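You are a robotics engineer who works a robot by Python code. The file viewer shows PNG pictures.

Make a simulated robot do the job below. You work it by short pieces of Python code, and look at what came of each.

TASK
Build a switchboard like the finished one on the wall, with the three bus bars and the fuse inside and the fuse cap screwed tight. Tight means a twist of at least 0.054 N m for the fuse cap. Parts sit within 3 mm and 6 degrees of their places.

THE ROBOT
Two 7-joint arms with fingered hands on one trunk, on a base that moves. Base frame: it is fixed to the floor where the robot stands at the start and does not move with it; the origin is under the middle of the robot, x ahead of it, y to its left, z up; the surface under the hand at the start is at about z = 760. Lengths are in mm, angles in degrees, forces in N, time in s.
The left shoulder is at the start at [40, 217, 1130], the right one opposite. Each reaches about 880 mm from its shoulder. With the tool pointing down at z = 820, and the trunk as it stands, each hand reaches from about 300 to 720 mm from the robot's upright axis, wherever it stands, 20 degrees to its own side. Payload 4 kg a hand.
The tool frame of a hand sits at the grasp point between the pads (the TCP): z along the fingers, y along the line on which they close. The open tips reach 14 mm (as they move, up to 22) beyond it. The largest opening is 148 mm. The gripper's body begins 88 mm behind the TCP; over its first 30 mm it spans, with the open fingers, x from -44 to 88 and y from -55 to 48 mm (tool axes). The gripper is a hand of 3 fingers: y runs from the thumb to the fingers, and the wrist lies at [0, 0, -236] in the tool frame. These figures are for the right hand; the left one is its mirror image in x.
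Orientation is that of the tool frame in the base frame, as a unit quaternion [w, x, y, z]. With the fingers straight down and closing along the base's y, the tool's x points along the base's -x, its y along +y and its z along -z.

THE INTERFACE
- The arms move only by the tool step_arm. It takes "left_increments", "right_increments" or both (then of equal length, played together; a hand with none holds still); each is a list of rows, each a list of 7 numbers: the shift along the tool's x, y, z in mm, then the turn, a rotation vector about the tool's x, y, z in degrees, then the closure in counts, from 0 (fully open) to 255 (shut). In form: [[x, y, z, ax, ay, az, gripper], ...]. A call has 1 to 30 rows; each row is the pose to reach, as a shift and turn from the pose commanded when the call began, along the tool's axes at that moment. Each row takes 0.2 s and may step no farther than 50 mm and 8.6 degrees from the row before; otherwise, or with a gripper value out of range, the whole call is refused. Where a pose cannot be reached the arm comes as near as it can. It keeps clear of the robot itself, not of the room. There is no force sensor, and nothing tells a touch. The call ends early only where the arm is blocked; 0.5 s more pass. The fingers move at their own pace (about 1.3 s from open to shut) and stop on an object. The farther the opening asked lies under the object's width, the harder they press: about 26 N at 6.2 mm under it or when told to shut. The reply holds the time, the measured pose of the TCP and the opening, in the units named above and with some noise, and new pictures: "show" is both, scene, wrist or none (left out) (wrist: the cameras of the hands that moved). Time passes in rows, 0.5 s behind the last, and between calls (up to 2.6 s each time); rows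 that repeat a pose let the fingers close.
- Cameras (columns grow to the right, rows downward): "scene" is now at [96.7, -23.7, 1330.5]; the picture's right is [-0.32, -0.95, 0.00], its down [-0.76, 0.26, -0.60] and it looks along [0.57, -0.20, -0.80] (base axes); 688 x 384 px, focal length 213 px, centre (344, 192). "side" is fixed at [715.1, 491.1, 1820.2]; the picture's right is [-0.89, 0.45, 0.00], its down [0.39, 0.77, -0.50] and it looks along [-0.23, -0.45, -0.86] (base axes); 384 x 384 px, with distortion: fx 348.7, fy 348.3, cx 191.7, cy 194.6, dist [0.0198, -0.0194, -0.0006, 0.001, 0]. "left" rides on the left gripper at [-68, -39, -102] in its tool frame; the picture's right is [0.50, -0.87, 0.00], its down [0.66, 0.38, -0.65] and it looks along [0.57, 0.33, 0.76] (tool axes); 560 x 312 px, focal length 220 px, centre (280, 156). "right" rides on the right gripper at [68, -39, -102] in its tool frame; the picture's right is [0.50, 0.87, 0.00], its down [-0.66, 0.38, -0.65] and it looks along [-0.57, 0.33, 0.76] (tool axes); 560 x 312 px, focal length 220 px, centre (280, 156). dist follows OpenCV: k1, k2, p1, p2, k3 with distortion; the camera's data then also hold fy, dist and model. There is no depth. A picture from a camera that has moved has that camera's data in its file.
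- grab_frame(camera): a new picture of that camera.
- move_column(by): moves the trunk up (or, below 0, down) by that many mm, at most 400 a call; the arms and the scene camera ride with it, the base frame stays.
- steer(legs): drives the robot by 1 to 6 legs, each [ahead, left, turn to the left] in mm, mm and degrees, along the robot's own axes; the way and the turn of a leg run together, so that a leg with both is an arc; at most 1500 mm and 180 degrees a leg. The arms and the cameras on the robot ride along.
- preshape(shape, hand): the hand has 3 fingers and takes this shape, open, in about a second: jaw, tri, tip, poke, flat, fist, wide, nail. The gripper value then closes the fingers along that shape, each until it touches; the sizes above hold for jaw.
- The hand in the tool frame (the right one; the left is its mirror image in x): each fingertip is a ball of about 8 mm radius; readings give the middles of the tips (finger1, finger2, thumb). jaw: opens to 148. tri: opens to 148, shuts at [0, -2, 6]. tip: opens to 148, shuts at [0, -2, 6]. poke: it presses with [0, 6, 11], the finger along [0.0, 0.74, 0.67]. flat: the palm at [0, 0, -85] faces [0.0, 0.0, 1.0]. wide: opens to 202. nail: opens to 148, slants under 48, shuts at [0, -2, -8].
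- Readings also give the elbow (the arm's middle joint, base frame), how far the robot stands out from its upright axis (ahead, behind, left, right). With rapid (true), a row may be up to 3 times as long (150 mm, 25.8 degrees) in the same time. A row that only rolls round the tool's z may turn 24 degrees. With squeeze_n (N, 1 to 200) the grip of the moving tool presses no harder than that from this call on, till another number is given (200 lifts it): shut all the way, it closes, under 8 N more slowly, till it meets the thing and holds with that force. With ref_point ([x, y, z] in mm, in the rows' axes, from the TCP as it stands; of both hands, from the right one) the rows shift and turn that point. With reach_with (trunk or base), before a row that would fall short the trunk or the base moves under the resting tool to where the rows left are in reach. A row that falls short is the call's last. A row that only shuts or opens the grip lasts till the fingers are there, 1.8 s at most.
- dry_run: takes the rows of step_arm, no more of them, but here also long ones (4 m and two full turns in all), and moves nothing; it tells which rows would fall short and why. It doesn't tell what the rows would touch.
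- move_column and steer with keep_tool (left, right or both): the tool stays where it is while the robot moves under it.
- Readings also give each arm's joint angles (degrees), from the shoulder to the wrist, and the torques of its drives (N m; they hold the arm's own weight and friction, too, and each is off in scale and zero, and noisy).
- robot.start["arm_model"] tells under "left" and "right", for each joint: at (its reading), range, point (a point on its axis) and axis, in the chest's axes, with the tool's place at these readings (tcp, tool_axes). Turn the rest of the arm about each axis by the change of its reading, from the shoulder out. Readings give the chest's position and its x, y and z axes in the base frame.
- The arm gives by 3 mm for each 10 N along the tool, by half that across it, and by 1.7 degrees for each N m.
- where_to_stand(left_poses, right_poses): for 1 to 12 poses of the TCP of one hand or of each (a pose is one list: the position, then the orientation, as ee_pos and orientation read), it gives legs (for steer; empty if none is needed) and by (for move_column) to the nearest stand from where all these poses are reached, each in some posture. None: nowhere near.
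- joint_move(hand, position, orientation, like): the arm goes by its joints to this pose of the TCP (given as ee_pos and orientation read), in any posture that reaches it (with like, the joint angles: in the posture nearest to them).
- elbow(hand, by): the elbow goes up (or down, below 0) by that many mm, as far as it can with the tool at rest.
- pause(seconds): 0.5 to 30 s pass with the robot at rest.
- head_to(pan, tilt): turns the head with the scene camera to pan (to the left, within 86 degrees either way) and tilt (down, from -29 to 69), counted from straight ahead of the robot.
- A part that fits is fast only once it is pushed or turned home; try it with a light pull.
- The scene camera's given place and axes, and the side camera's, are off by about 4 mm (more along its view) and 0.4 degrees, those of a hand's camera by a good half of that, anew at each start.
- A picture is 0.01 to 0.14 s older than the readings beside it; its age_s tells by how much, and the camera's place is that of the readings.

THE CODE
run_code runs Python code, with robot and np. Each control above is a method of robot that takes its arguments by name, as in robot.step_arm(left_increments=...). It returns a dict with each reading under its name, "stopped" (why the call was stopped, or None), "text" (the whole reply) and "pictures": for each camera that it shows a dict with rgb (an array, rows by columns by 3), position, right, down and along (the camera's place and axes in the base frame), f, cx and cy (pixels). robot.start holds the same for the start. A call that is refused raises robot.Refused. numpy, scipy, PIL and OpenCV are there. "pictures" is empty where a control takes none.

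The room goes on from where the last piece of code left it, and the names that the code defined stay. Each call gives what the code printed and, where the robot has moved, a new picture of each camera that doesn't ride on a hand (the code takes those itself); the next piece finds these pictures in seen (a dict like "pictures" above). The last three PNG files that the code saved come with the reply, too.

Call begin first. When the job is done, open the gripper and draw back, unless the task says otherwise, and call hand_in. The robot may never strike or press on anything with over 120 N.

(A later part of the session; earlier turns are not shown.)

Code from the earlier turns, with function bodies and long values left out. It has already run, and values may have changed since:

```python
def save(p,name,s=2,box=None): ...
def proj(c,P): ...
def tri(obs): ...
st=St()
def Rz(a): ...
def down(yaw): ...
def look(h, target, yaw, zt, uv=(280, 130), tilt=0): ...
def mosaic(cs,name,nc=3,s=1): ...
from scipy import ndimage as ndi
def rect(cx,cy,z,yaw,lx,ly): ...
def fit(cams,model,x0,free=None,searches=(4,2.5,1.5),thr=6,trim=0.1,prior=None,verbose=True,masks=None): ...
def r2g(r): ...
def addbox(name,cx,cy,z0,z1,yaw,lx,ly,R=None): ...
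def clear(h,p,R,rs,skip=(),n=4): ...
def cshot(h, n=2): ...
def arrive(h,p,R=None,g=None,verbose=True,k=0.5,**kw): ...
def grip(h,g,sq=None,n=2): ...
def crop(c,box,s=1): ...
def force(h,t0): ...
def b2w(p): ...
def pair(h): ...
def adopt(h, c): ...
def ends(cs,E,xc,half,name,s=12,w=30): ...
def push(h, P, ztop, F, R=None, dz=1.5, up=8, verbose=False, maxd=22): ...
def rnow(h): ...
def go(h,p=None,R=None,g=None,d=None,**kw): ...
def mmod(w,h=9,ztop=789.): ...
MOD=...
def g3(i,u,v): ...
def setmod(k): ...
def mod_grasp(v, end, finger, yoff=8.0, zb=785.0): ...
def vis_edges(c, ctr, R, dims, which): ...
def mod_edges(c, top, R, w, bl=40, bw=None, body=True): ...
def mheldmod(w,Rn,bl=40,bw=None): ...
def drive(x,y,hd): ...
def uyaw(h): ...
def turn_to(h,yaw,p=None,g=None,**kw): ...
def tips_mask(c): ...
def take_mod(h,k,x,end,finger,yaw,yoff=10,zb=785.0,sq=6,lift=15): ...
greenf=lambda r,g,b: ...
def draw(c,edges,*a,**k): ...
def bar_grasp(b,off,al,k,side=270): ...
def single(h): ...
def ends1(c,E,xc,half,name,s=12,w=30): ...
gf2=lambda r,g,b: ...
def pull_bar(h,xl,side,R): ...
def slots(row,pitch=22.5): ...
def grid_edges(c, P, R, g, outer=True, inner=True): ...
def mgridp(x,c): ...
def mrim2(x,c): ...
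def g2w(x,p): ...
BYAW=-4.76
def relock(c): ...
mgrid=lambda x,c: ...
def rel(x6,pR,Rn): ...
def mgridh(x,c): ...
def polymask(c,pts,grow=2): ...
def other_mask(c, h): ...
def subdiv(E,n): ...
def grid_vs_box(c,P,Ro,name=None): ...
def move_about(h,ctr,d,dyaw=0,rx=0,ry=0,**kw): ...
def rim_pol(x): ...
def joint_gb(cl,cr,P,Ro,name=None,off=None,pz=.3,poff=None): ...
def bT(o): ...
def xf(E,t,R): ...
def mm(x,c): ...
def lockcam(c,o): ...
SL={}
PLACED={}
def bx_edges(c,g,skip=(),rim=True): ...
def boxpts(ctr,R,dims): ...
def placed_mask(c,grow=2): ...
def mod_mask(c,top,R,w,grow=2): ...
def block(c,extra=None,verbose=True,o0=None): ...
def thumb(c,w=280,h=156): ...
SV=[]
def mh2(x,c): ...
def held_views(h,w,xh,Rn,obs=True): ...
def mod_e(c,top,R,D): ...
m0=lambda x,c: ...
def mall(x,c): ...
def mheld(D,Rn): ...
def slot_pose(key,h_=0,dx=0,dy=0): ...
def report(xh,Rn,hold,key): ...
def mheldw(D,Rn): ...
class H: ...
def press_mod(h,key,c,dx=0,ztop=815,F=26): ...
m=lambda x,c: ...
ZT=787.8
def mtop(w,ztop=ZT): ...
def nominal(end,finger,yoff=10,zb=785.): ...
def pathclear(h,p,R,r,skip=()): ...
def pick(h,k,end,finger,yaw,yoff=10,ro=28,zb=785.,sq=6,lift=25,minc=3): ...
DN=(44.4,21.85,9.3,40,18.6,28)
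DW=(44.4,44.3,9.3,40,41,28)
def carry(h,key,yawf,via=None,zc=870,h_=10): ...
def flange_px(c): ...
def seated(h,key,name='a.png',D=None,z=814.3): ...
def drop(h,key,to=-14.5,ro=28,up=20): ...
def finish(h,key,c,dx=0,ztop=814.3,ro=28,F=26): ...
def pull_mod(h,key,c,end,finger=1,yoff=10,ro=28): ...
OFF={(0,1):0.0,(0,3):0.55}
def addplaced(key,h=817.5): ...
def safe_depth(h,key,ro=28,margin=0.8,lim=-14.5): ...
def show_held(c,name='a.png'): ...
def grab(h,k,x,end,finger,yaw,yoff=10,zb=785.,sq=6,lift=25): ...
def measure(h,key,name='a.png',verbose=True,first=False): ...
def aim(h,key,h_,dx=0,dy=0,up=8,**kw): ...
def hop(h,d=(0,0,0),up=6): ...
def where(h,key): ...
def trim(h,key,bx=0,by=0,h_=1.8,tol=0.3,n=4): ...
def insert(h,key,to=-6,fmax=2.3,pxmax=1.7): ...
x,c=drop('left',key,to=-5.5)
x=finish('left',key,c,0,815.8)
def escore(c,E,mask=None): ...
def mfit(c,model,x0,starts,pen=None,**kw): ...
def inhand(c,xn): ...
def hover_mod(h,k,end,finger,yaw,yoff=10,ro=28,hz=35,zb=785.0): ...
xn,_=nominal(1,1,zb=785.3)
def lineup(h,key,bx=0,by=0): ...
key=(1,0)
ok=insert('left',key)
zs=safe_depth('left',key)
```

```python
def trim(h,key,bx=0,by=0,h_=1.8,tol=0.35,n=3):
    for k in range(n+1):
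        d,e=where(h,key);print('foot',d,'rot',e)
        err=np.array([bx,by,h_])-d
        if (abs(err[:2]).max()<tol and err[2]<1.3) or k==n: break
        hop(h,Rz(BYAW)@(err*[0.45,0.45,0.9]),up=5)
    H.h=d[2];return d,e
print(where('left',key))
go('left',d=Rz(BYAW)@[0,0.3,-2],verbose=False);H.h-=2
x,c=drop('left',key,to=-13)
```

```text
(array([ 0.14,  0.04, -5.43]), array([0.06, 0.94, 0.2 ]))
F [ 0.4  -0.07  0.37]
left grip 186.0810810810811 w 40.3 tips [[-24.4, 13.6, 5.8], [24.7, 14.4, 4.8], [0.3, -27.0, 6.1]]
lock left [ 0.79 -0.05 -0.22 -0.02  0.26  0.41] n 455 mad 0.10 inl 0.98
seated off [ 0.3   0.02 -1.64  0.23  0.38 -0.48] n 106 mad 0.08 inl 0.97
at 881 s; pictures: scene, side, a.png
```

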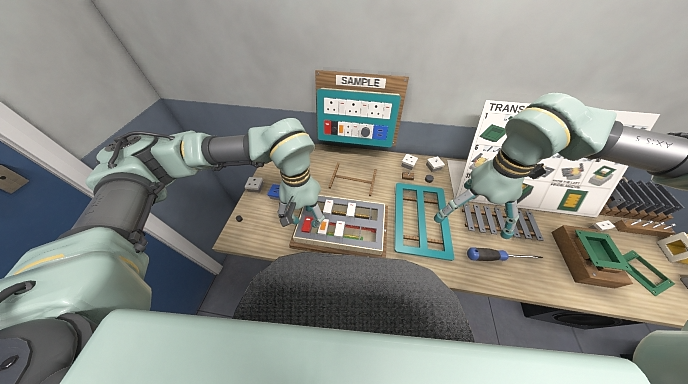

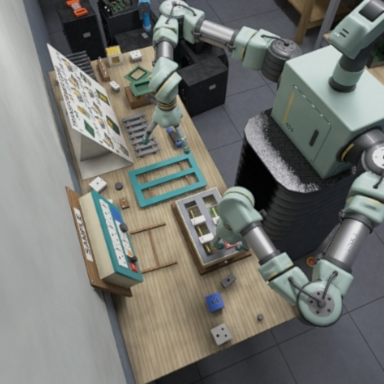

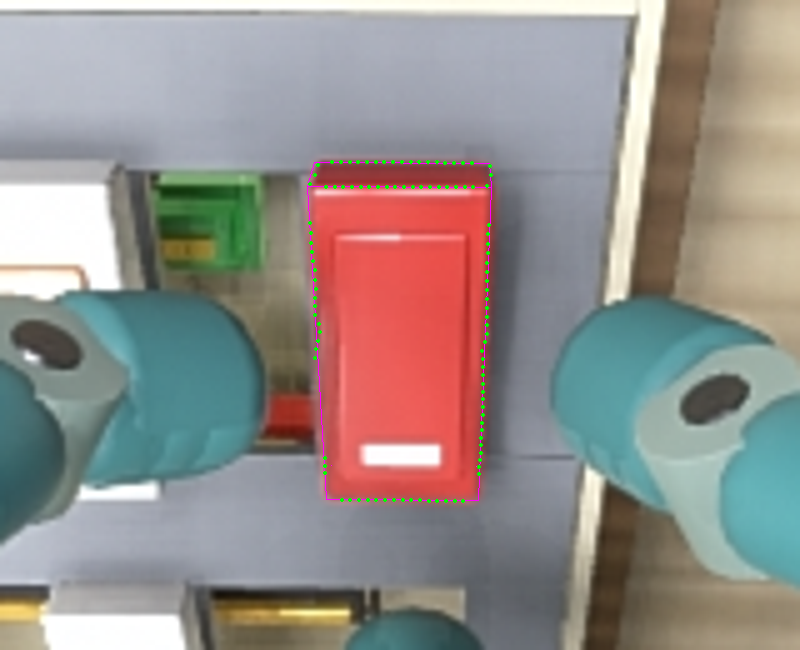

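```python
x=finish('left',key,c,-5.5,816.3);addplaced(key);OFF[key]=x[1]
go('left',d=[0,0,20],g=0,verbose=False)
CV=[]
for yaw,tgt,zt,uv in((150,[470,335,775],830,(280,190)),(60,[465,335,775],830,(280,190)),(60,[450,399,770],815,(280,150)),(-30,[450,399,770],820,(280,170))):
    p,R=look('left',tgt,yaw,zt,uv);print(p,clear('left',p,R,82,n=2))
    if clear('left',p,R,82,n=1)[0][0]<5: continue
    go('left',[st.cmd['left'][0][0],st.cmd['left'][0][1],850],verbose=False)
    turn_to('left',yaw,[p[0],p[1],850],verbose=False);arrive('left',p,R,verbose=False);CV.append(cshot('left'))
mosaic(CV,'a.png',2,1.4)
```

```text
push [-39.  90.] read z [832.5, 833.4, 833.3, 833.2, 833.1, 833.0, 832.9, 832.2] F [0.0, 3.0, 9.0, 12.0, 17.0, 21.0, 26.0, 30.0]
lock left [ 0.25  0.43  0.04  0.12 -0.06 -0.02] n 481 mad 0.07 inl 1.00
seated off [ 0.87 -0.38 -2.09  0.24  0.28 -0.43] n 104 mad 0.11 inl 0.95
[417.   427.63 830.  ] [(49.6, 'cap'), (74.9, 'usb')]
[557.63 388.   830.  ] [(41.9, 'sockL'), (48.5, 'usb')]
[486.69 419.75 815.  ] [(9.7, 'sockL'), (34.0, 'cap')]
[485.29 337.09 820.  ] [(18.3, 'usb'), (18.8, 'fuseh')]
at 911 s; pictures: scene, side, b.png, a.png
```

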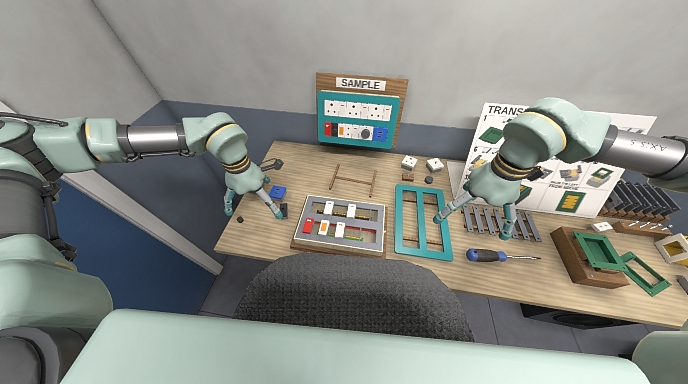

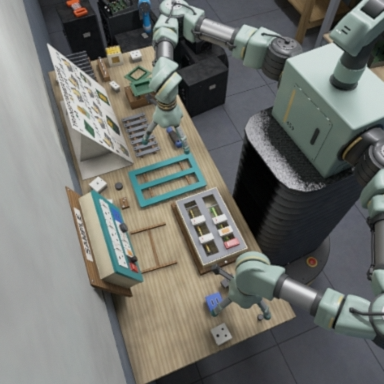

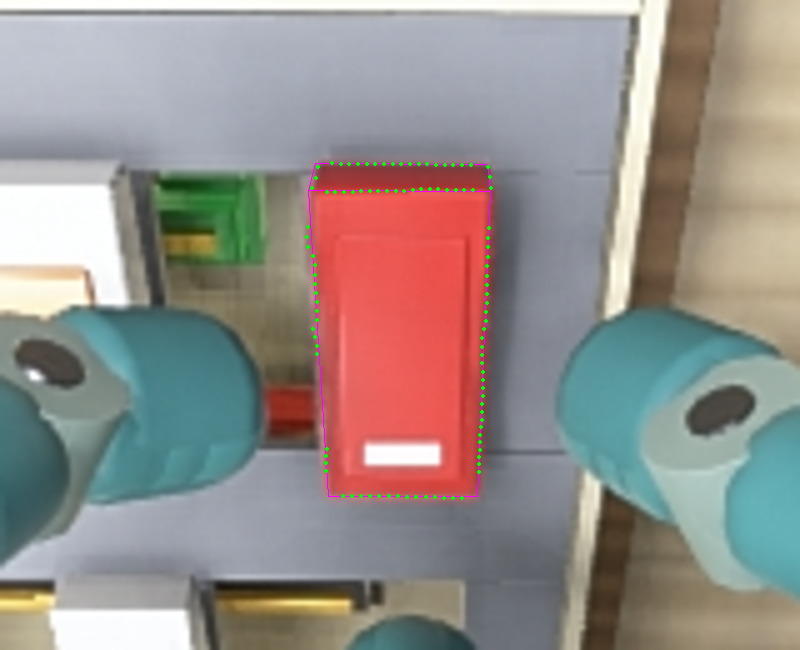

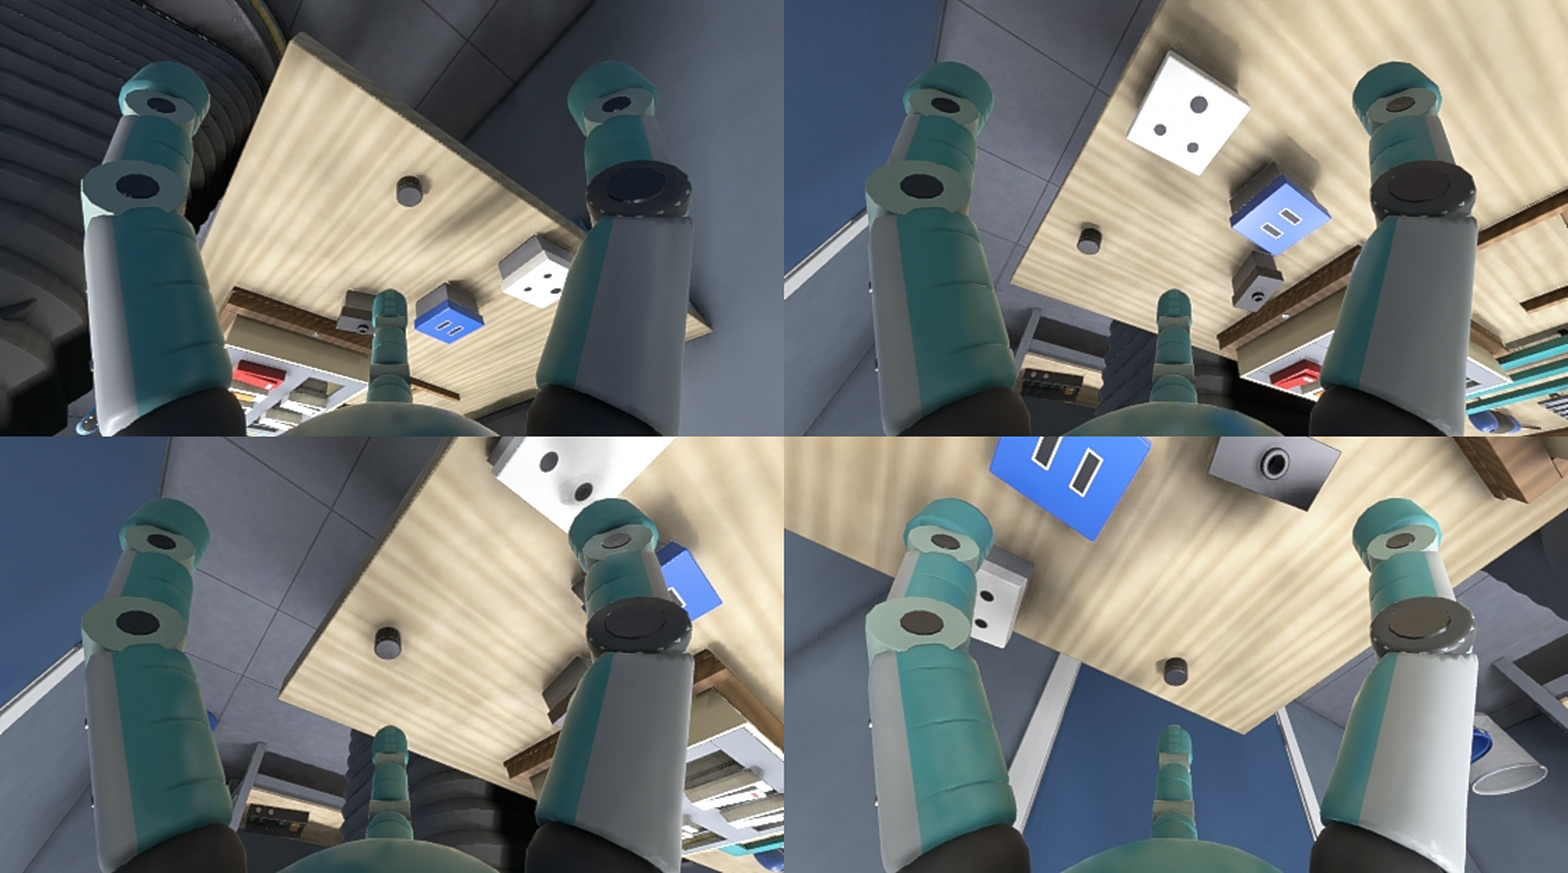

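```python
def circ(ctr,R,r,a0=0,a1=360,n=12):
    A=np.radians(np.linspace(a0,a1,n+1));k=1/np.cos((A[1]-A[0])/2)**0.67;P=[ctr+R@np.array([r*k*np.cos(a),r*k*np.sin(a),0]) for a in A];return [(P[i],P[i+1]) for i in range(n)]
def cyl_e(c,top,R,r,h,n=10,near=True,foot=True):
    cl=R.T@(c['position']-top);a=np.degrees(np.arctan2(cl[1],cl[0]));b=np.degrees(np.arccos(min(1,r/max(np.hypot(*cl[:2]),r+.01))))
    E=circ(top,R,r,a+b,a+360-b,n//2)
    if near: E+=circ(top,R,r,a-b,a+b,n//2)
    if foot: E+=circ(top-R[:,2]*h,R,r,a-b*.9,a+b*.9,n//2)
    for s in(-1,1):
        q=top+R@np.array([r*np.cos(np.radians(a+s*b)),r*np.sin(np.radians(a+s*b)),0]);E.append((q,q-R[:,2]*h))
    return E
P,res=tri([(CV[0],409/1.4,196/1.4),(CV[1],(1089-784)/1.4,243/1.4),(CV[2],387/1.4,(648-437)/1.4),(CV[3],(1176-784)/1.4,(677-437)/1.4)]);print(P,res)
for i,c in enumerate(CV): c['i']=i
m=lambda x,c:cyl_e(c,np.array([x[0],x[1],760+x[3]])+x[4+3*c['i']:7+3*c['i']],np.eye(3),x[2],x[3],8)
xc=fit(CV,m,np.r_[P[:2],8,P[2]-760,np.zeros(12)],searches=(2.5,1.5,1),thr=5,prior=[.01]*4+[.4]*12)
ims=[]
for i,c in enumerate(CV):
    u,v=proj(c,P).astype(int);ims.append(draw(c,m(xc,c),8,box=(u-22,v-26,u+22,v+18),pts=fit.pts[i]))
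for c in (CV[1],CV[3],H.c0,SV[1]):
    u,v=proj(c,np.r_[MOD['fuseh'][:2],790]).astype(int) if c is not SV[1] else (383,230)
    v=max(v,22);ims.append(crop(c,(u-22,v-22,u+22,v+22),8))
mosaic(ims,'a.png',4,1)
```

```text
[448.67 399.27 769.11] [[1.0, -1.8], [0.2, 1.7], [0.7, 0.3], [-0.6, -0.7]]
fit [448.69 399.31   8.14  12.19  -0.32  -0.76   0.39   0.26   0.33  -0.34   0.74   0.42  -0.17  -0.53  -0.21  -0.63] n 153 mad 0.17 inl 0.97
at 911 s; pictures: a.png
```

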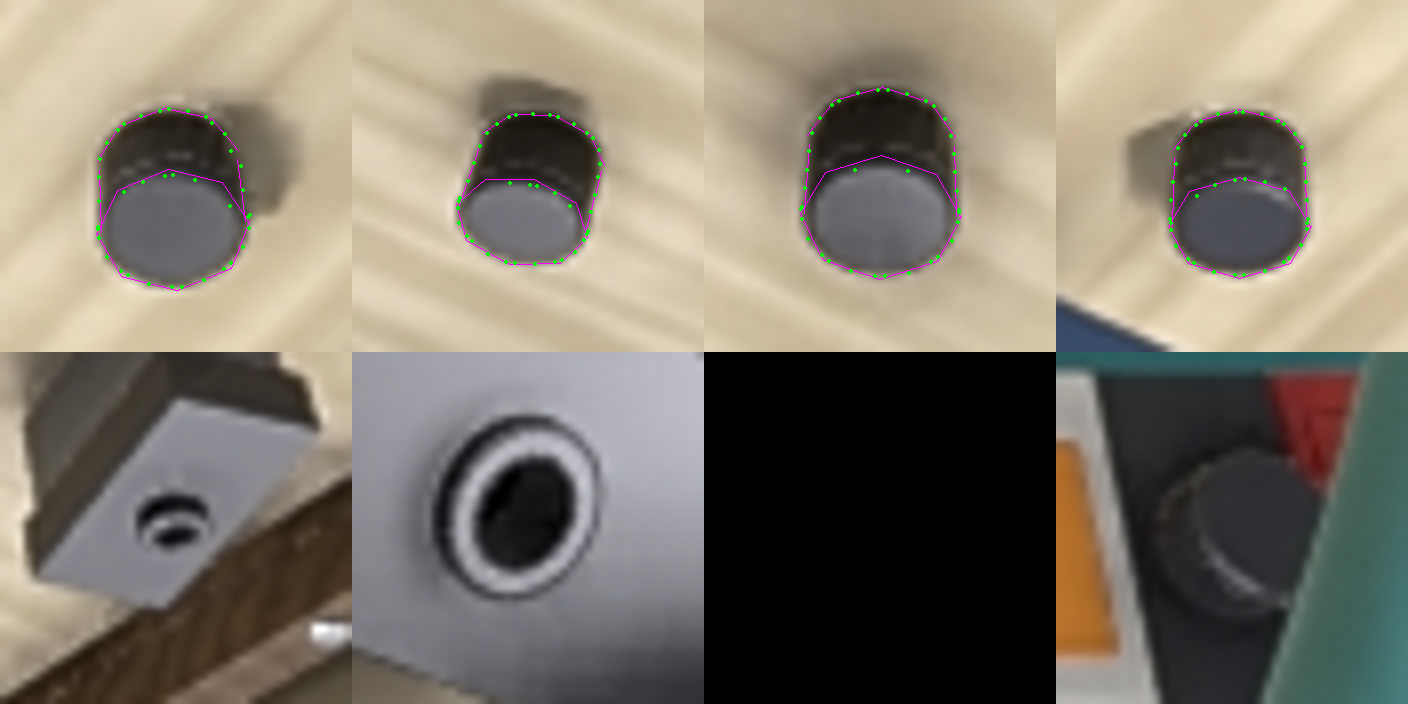

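```python
CAP=np.array([448.7,399.3,772.2]);addbox('cap',448.7,399.3,760,772.5,0,17,17)
go('left',d=[0,0,30],g=r2g(28),verbose=False)
turn_to('left',41.5,[475,275,855],verbose=False)
pick('left','fuseh',-1,1,41.5,zb=785.6)
```

```text
clearance (21.1, 'boxframe')
left t916 p [471.4 264.8 827.2] err [-0.3   0.03  0.6 ] aerr [ 0.21  0.08 -0.19] yaw 41.3 w 40.4 q [85, 48, -96, 119, -129, 100, -7]
mfit [481.65 266.84  11.43] n 121 mad 0.26 inl 0.80 [4.22 4.61 5.61 4.34 4.09]
left grip 255 w 23.2 tips [[-17.6, 10.9, 5.7], [16.1, 10.9, 4.6], [-0.8, -18.4, 6.4]]
[[-17.6, 10.9, 5.7], [16.2, 10.1, 4.9], [-0.4, -18.7, 6.4]]
mfit [-7.92 -3.67  4.13  0.68  2.56  0.51  0.26  0.19] n 134 mad 0.10 inl 0.98 [4.17 6.07 6.07 4.89 4.89]
at 921 s; pictures: scene, side, c.png, b.png, a.png
```

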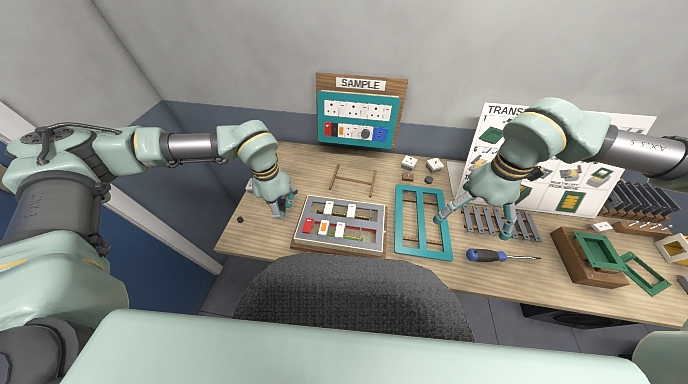

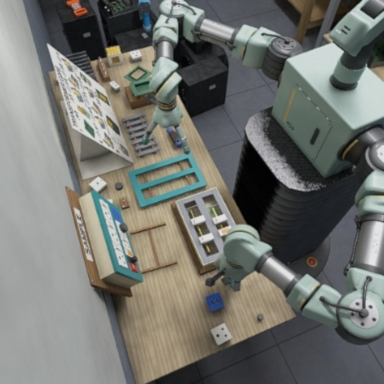

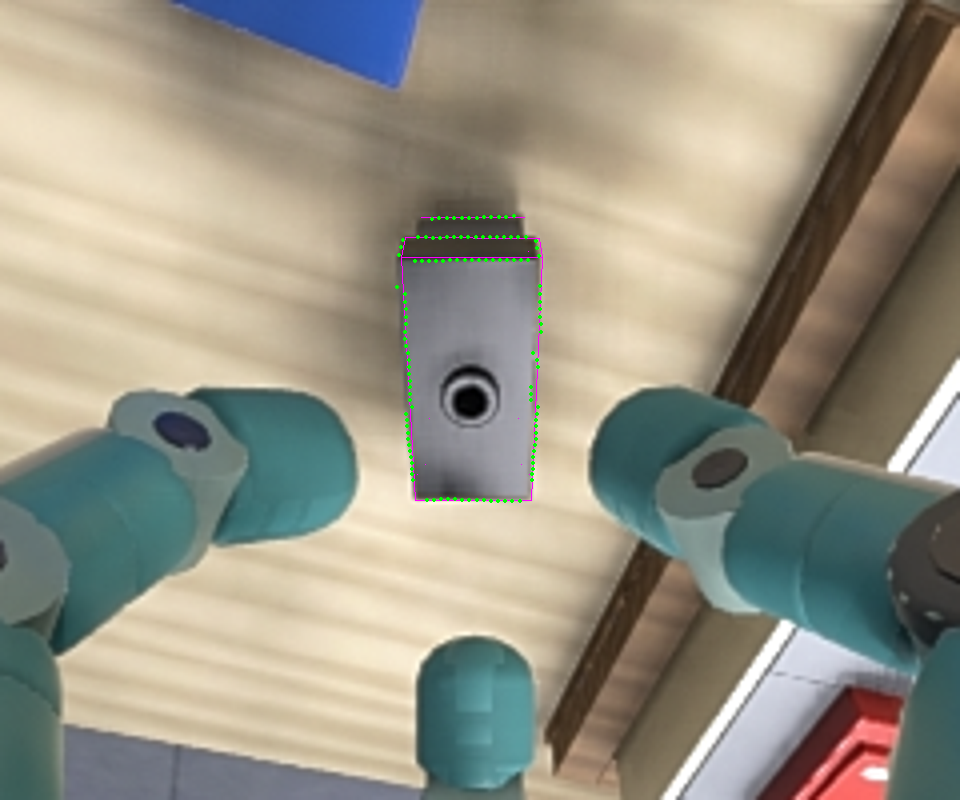

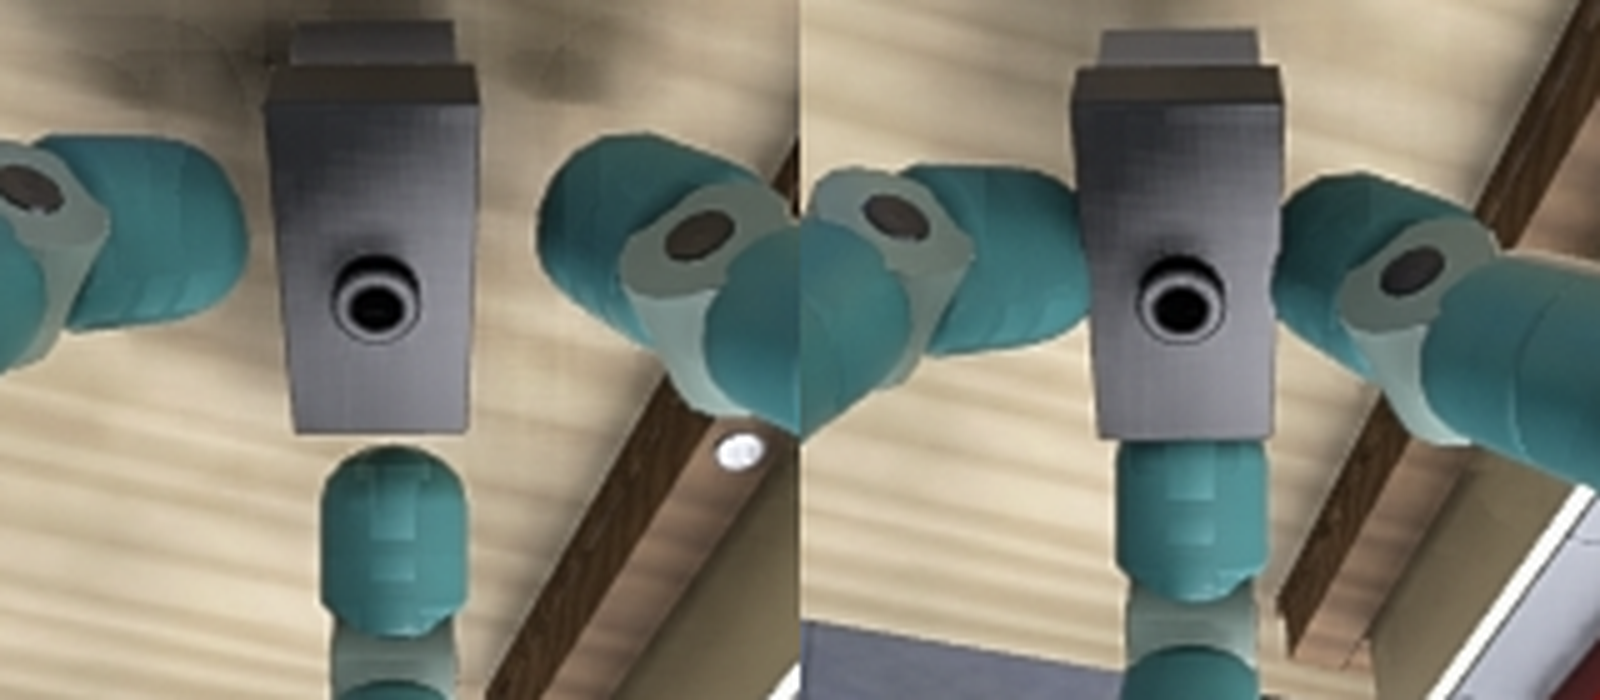

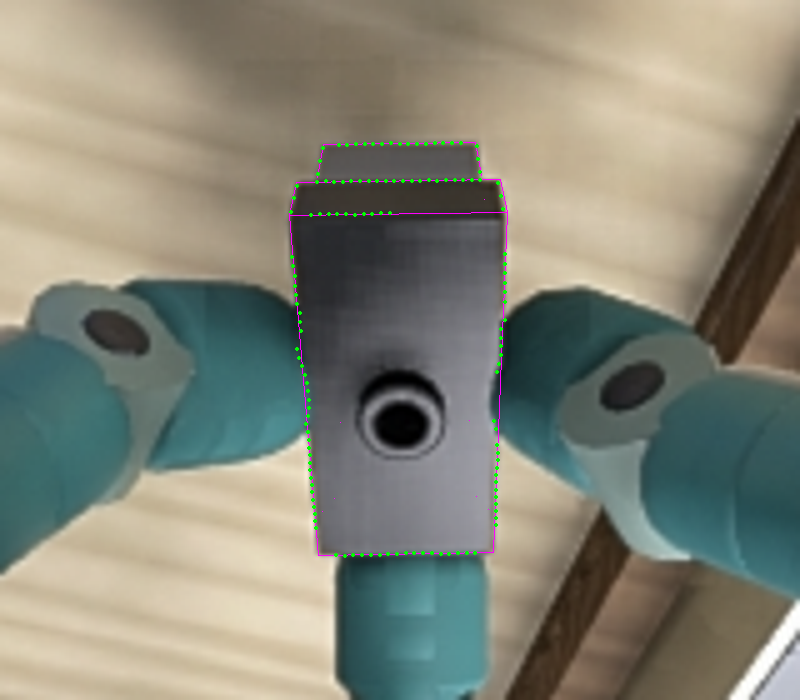

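```python
key=(1,1)
carry('left',key,25,h_=12)
d,e=lineup('left',key,-0.2,0)
zs=safe_depth('left',key,margin=0.3);print(zs)
ok=insert('left',key,to=max(zs,-6));print(ok)
```

```text
left t925 p [412.  153.9 848.1] err [ 0.98 -0.54 -0.65] aerr [-0.28 -0.12 -0.14] yaw 24.6 w 23.5 q [86, 33, -95, 131, -133, 104, 1]
lock left [-0.69  0.14 -0.72  0.61 -0.16  0.11] n 256 mad 0.11 inl 0.99
fit [-8.1  -3.95  4.17  0.82  2.14  0.66  0.32  2.08] n 127 mad 0.11 inl 0.96
foot off [ 1.35 -0.04 12.08] rot [-0.48 -0.25  0.05]
lock left [-0.28  0.01  0.5  -0.46 -0.07  0.02] n 247 mad 0.08 inl 1.00
fit [-7.87 -3.57  4.17  0.83  0.3   0.27  0.34  2.08] n 101 mad 0.09 inl 0.99
foot off [0.63 0.2  3.58] rot [ 0.47 -1.77 -0.41]
foot [0.57 0.31 3.41] rot [ 0.34 -1.7  -0.36]
foot [-0.79  0.05  2.88] rot [ 0.45 -1.73 -0.38]
foot [ 0.15 -0.06  2.04] rot [ 0.41 -1.82 -0.38]
limited by (0.2, 'r10')
-3.4618392533525366
h 0.5 F [-0.1 -0.   0.2] px [ 0.3  0.3  0.1 -0.2]
h -1.0 F [ 0.3 -0.1 -0.6] px [ 0.1  0.3  0.  -0.2]
h -2.5 F [-0.3  0.   0.1] px [ 0.1  0.3  0.1 -0.2]
h -3.5 F [-0.8  0.3  0.9] px [ 1.   0.   0.3 -0.4]
True
at 931 s; pictures: scene, side, b.png, a.png
```

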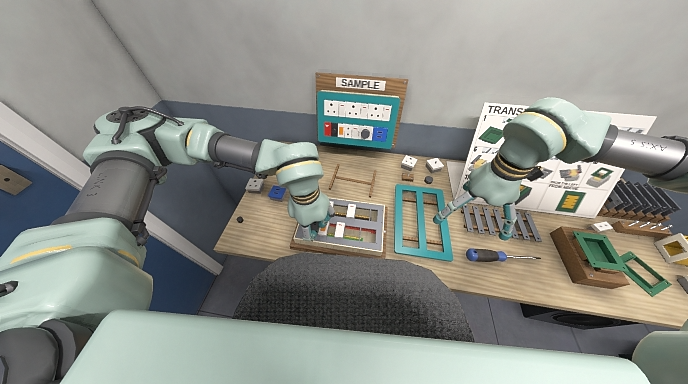

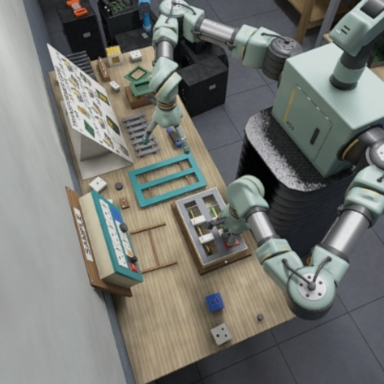

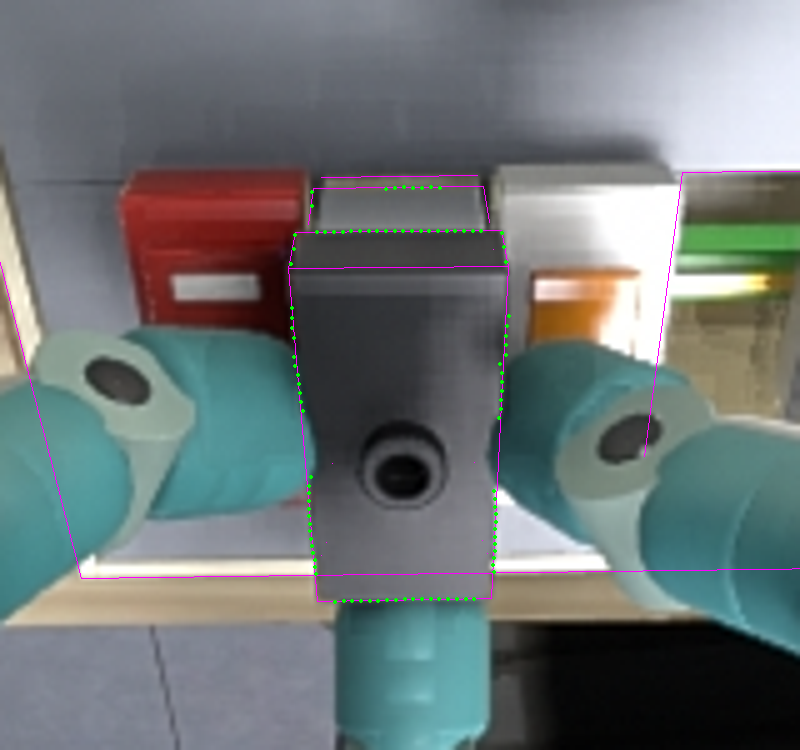

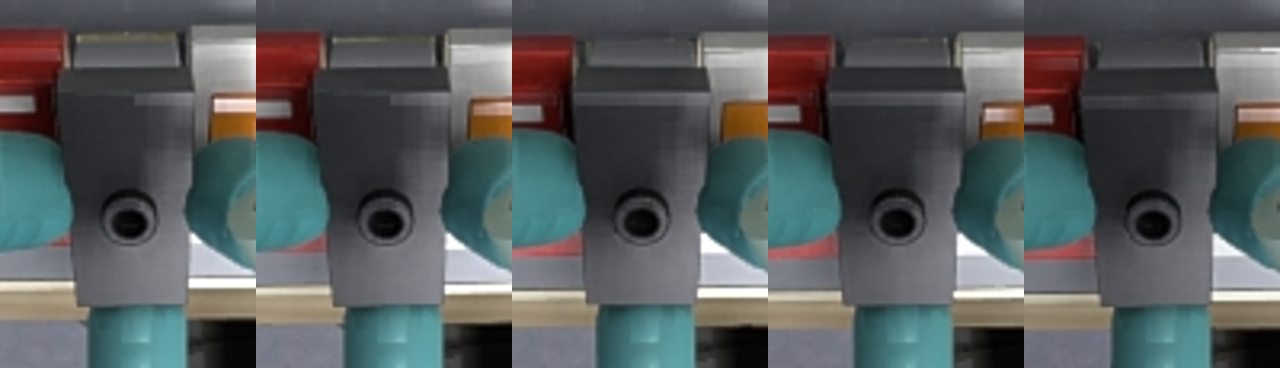

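```python
print(where('left',key))
go('left',d=[0,0,-1.6],verbose=False);H.h-=1.6;print(force('left',H.t0));c=cshot('left');print(flange_px(c));print(where('left',key),H.c['hold'][0])
save(c,'a.png',6,box=(200,40,360,190))
```

```text
(array([-0.12, -0.37, -3.26]), array([ 0.37, -1.69, -0.38]))
[-0.6   0.04  2.25]
[ 0.27  0.14  0.39 -0.22]
(array([ 0.03, -0.24, -4.69]), array([ 0.36, -2.01, -0.29])) [410.13 154.03 832.12]
at 931 s; pictures: scene, side, a.png
```

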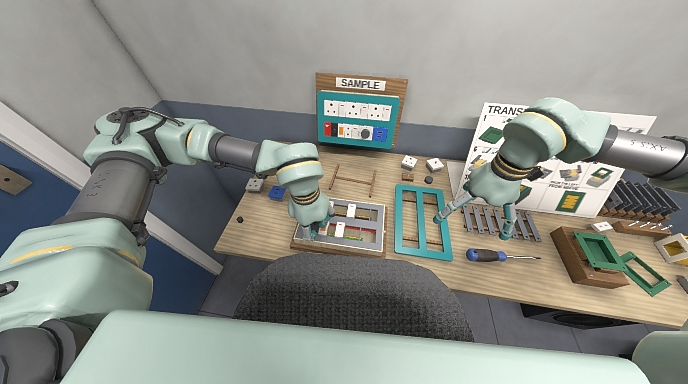

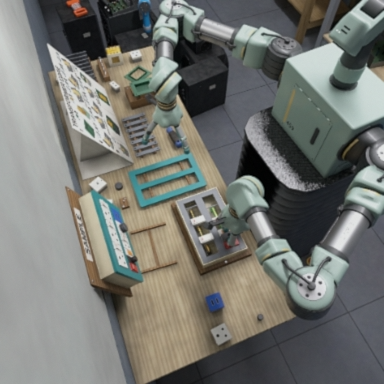

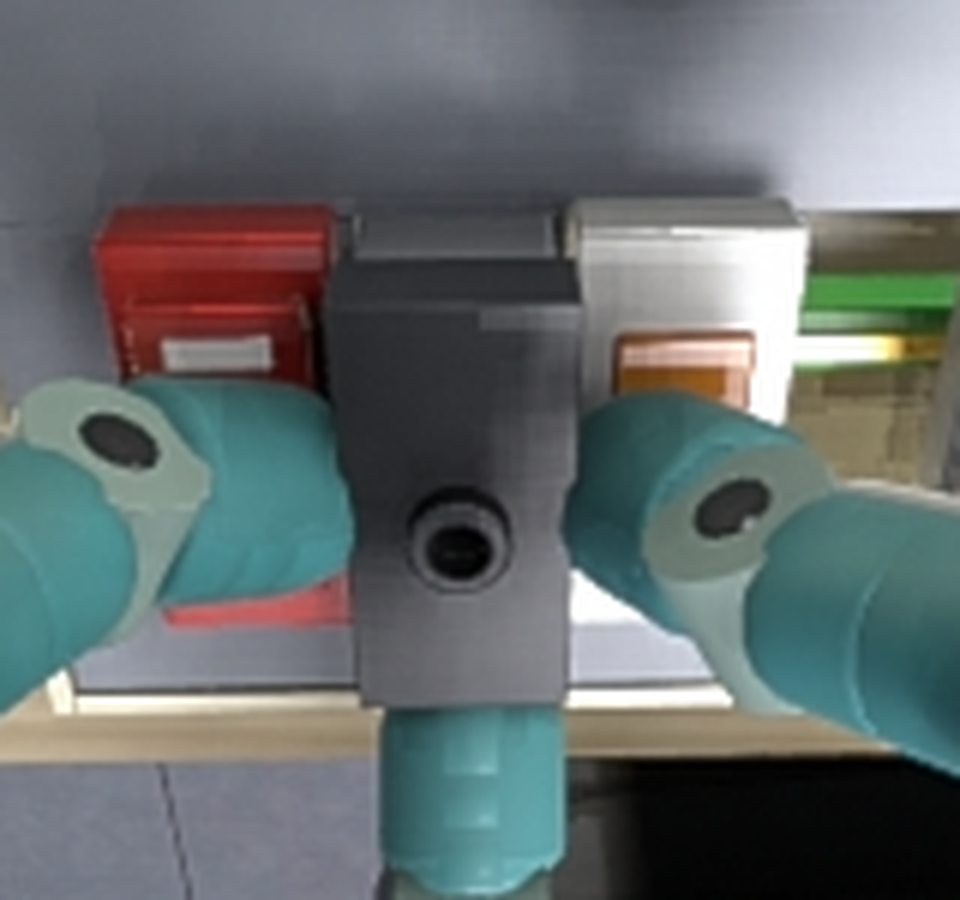

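```python
go('left',d=[0,0,1.1],verbose=False);H.h+=1.1
x,c=drop('left',key,to=H.h)
```

```text
F [ 0.26 -0.74 -1.22]
left grip 186.0810810810811 w 42.2 tips [[-26.8, 15.3, 6.0], [24.1, 13.8, 6.4], [-0.5, -28.1, 6.1]]
lock left [ 0.19  0.71 -0.18 -0.48 -0.04 -0.06] n 291 mad 0.08 inl 1.00
seated off [ 4.52 -0.23 10.8  -0.99  0.2  -8.84] n 98 mad 0.17 inl 0.91
at 934 s; pictures: scene, side, a.png
```

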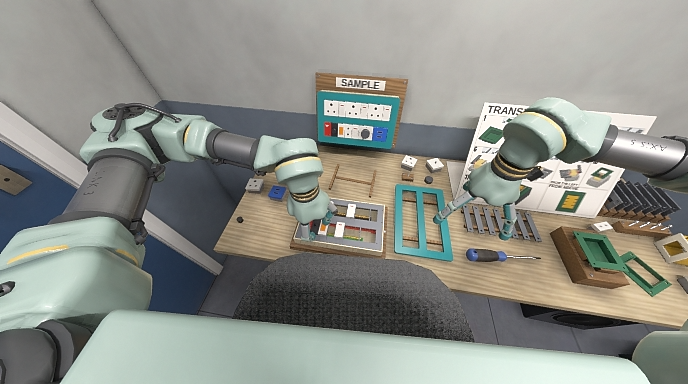

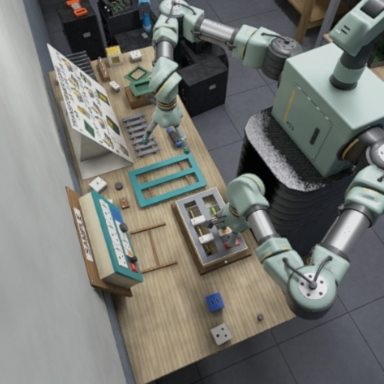

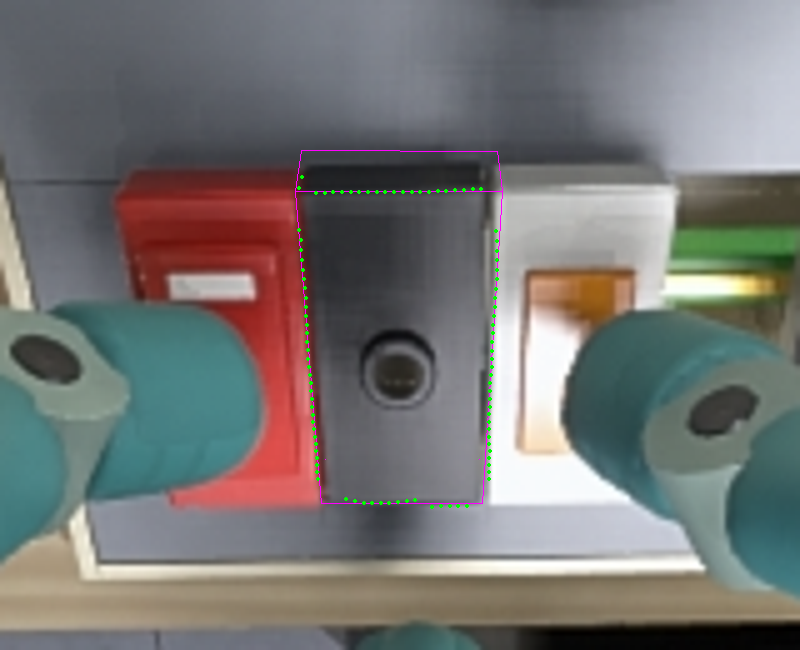

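```python
x=finish('left',key,c,0,818.5);addplaced(key,0);P=b2w([-33,67.5,0]);addbox('boss',P[0],P[1],805,819.5,0,10,10)
c=cshot('left');c=block(c)
def overlay(c,keys,name,box,s=6):
    E=[]
    for k in keys:
        xr,yc,n=SL[k];P=b2w([xr,yc,0]);E+=rect(P[0],P[1],814.2,BYAW,44.4,n*22.5-0.6)
    draw(c,E,s,box=box).save(name)
overlay(c,PLACED,'a.png',(200,30,400,160),6)
```

```text
push [-33.  68.] read z [834.6, 834.4, 834.3, 834.2, 834.3, 834.0, 833.9, 834.2] F [1.0, 4.0, 9.0, 13.0, 19.0, 23.0, 26.0, 30.0]
lock left [ 0.38 -0.19  0.08 -0.14  0.09  0.05] n 278 mad 0.06 inl 1.00
seated off [ 4.94 -0.22 11.01 -0.55 -3.61 -7.95] n 99 mad 0.21 inl 0.97
lock left [ 0.37 -0.16  0.07 -0.18  0.11  0.07] n 278 mad 0.05 inl 1.00
at 945 s; pictures: scene, side, b.png, a.png
```

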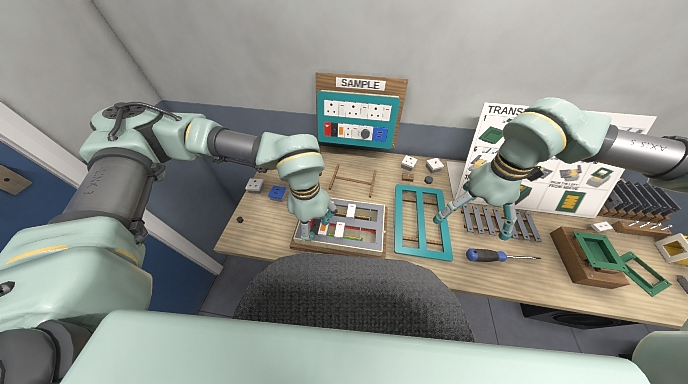

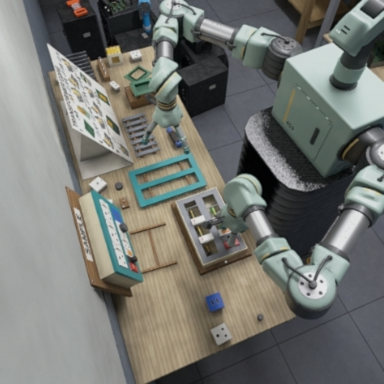

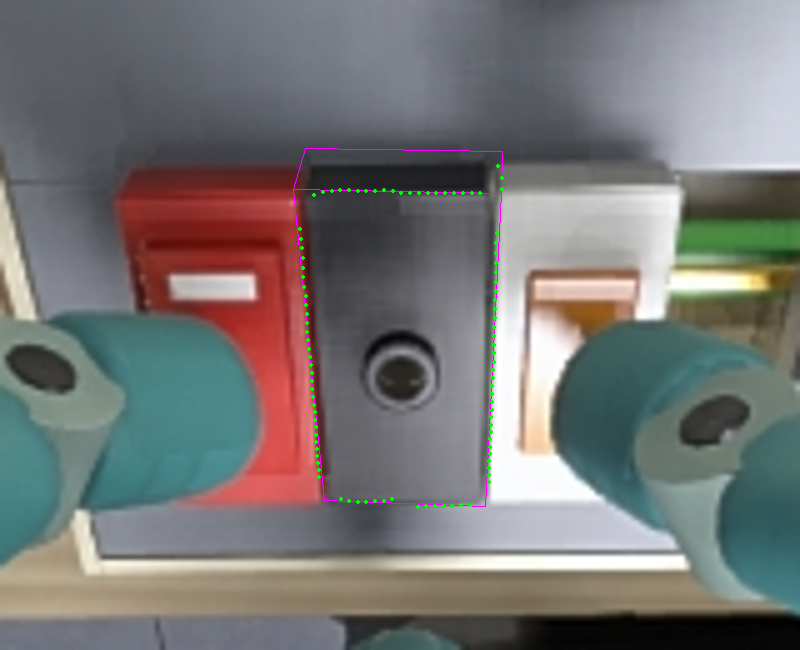

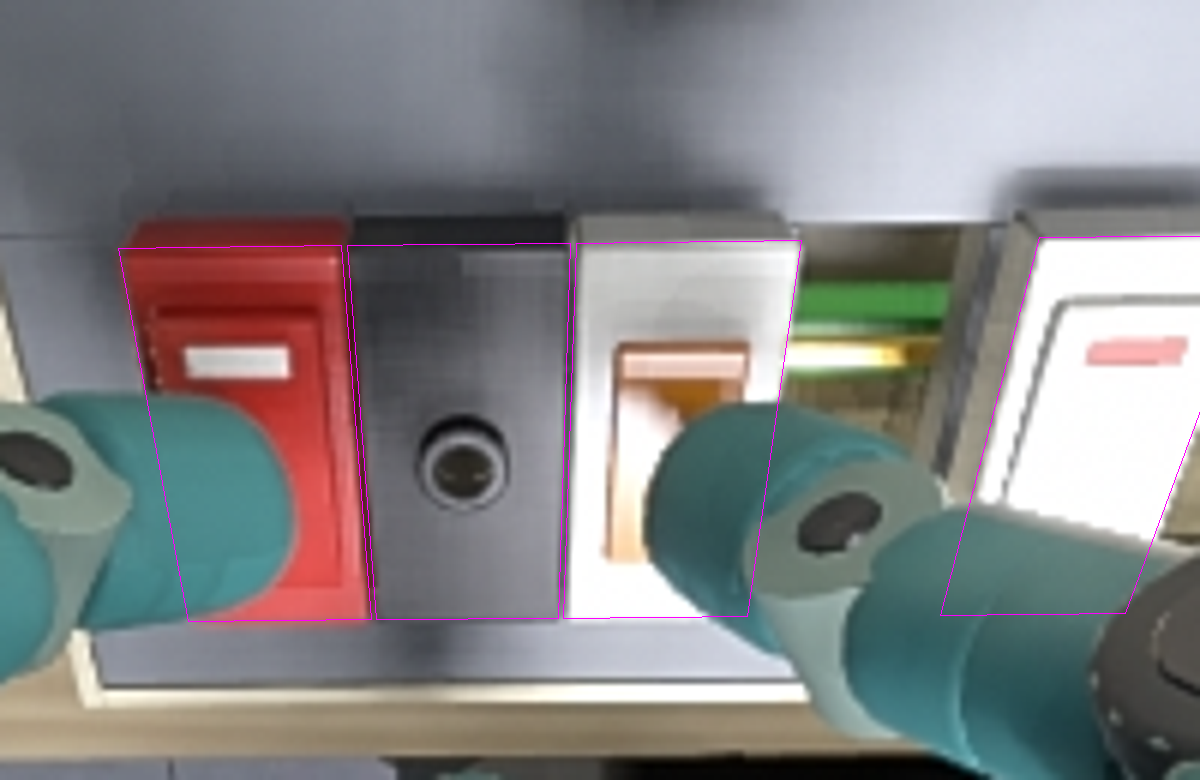

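```python
def take_mod(h,k,x,end,finger,yaw,yoff=10,zb=785.0,sq=6,lift=15):
    p,yw=mod_grasp(x,end,finger,yoff,zb);yw+=360*round((yaw-yw)/360)
    go(h,p+[0,0,12],down(yw),verbose=False)
    go(h,p,step=6,hold=1,verbose=False)
    c0=cshot(h)
    grip(h,255,sq,n=4)
    go(h,d=[0,0,lift],step=6,hold=2,verbose=False);print(st.last[h+'_fingertips']);c1=cshot(h)
    mosaic([crop(k_,(180,60,380,220)) for k_ in(c0,c1)],'b.png',2,3.5)
    return c0,c1
go('left',d=[0,0,25],g=r2g(41),verbose=False)
turn_to('left',209.5,[570,380,865],verbose=False)
pick('left','sockL',1,1,209.5,yoff=3,ro=41,zb=784.8,sq=7,lift=12)
```

```text
clearance (16.3, 'usb')
left t952 p [575.5 390.  826.2] err [-1.93  0.74  0.4 ] aerr [ 0.06 -0.22  0.24] yaw -150.2 w 65.5 q [68, 50, -67, 90, -143, 117, 117]
mfit [575.99 389.43  -0.82] n 189 mad 0.21 inl 0.99 [4.47 5.02 6.59 6.59 4.11]
left grip 255 w 45.5 tips [[-27.9, 17.4, 6.1], [20.1, 10.9, 4.9], [-0.3, -31.8, 6.2]]
[[-27.9, 17.4, 6.1], [20.1, 10.9, 4.9], [-0.3, -31.8, 6.2]]
mfit [-3.46 -1.77  3.31  0.28 -1.13  1.39  0.4  -0.03] n 223 mad 0.13 inl 0.98 [4.49 6.52 6.52 3.89 4.79]
at 957 s; pictures: scene, side, c.png, b.png, a.png
```

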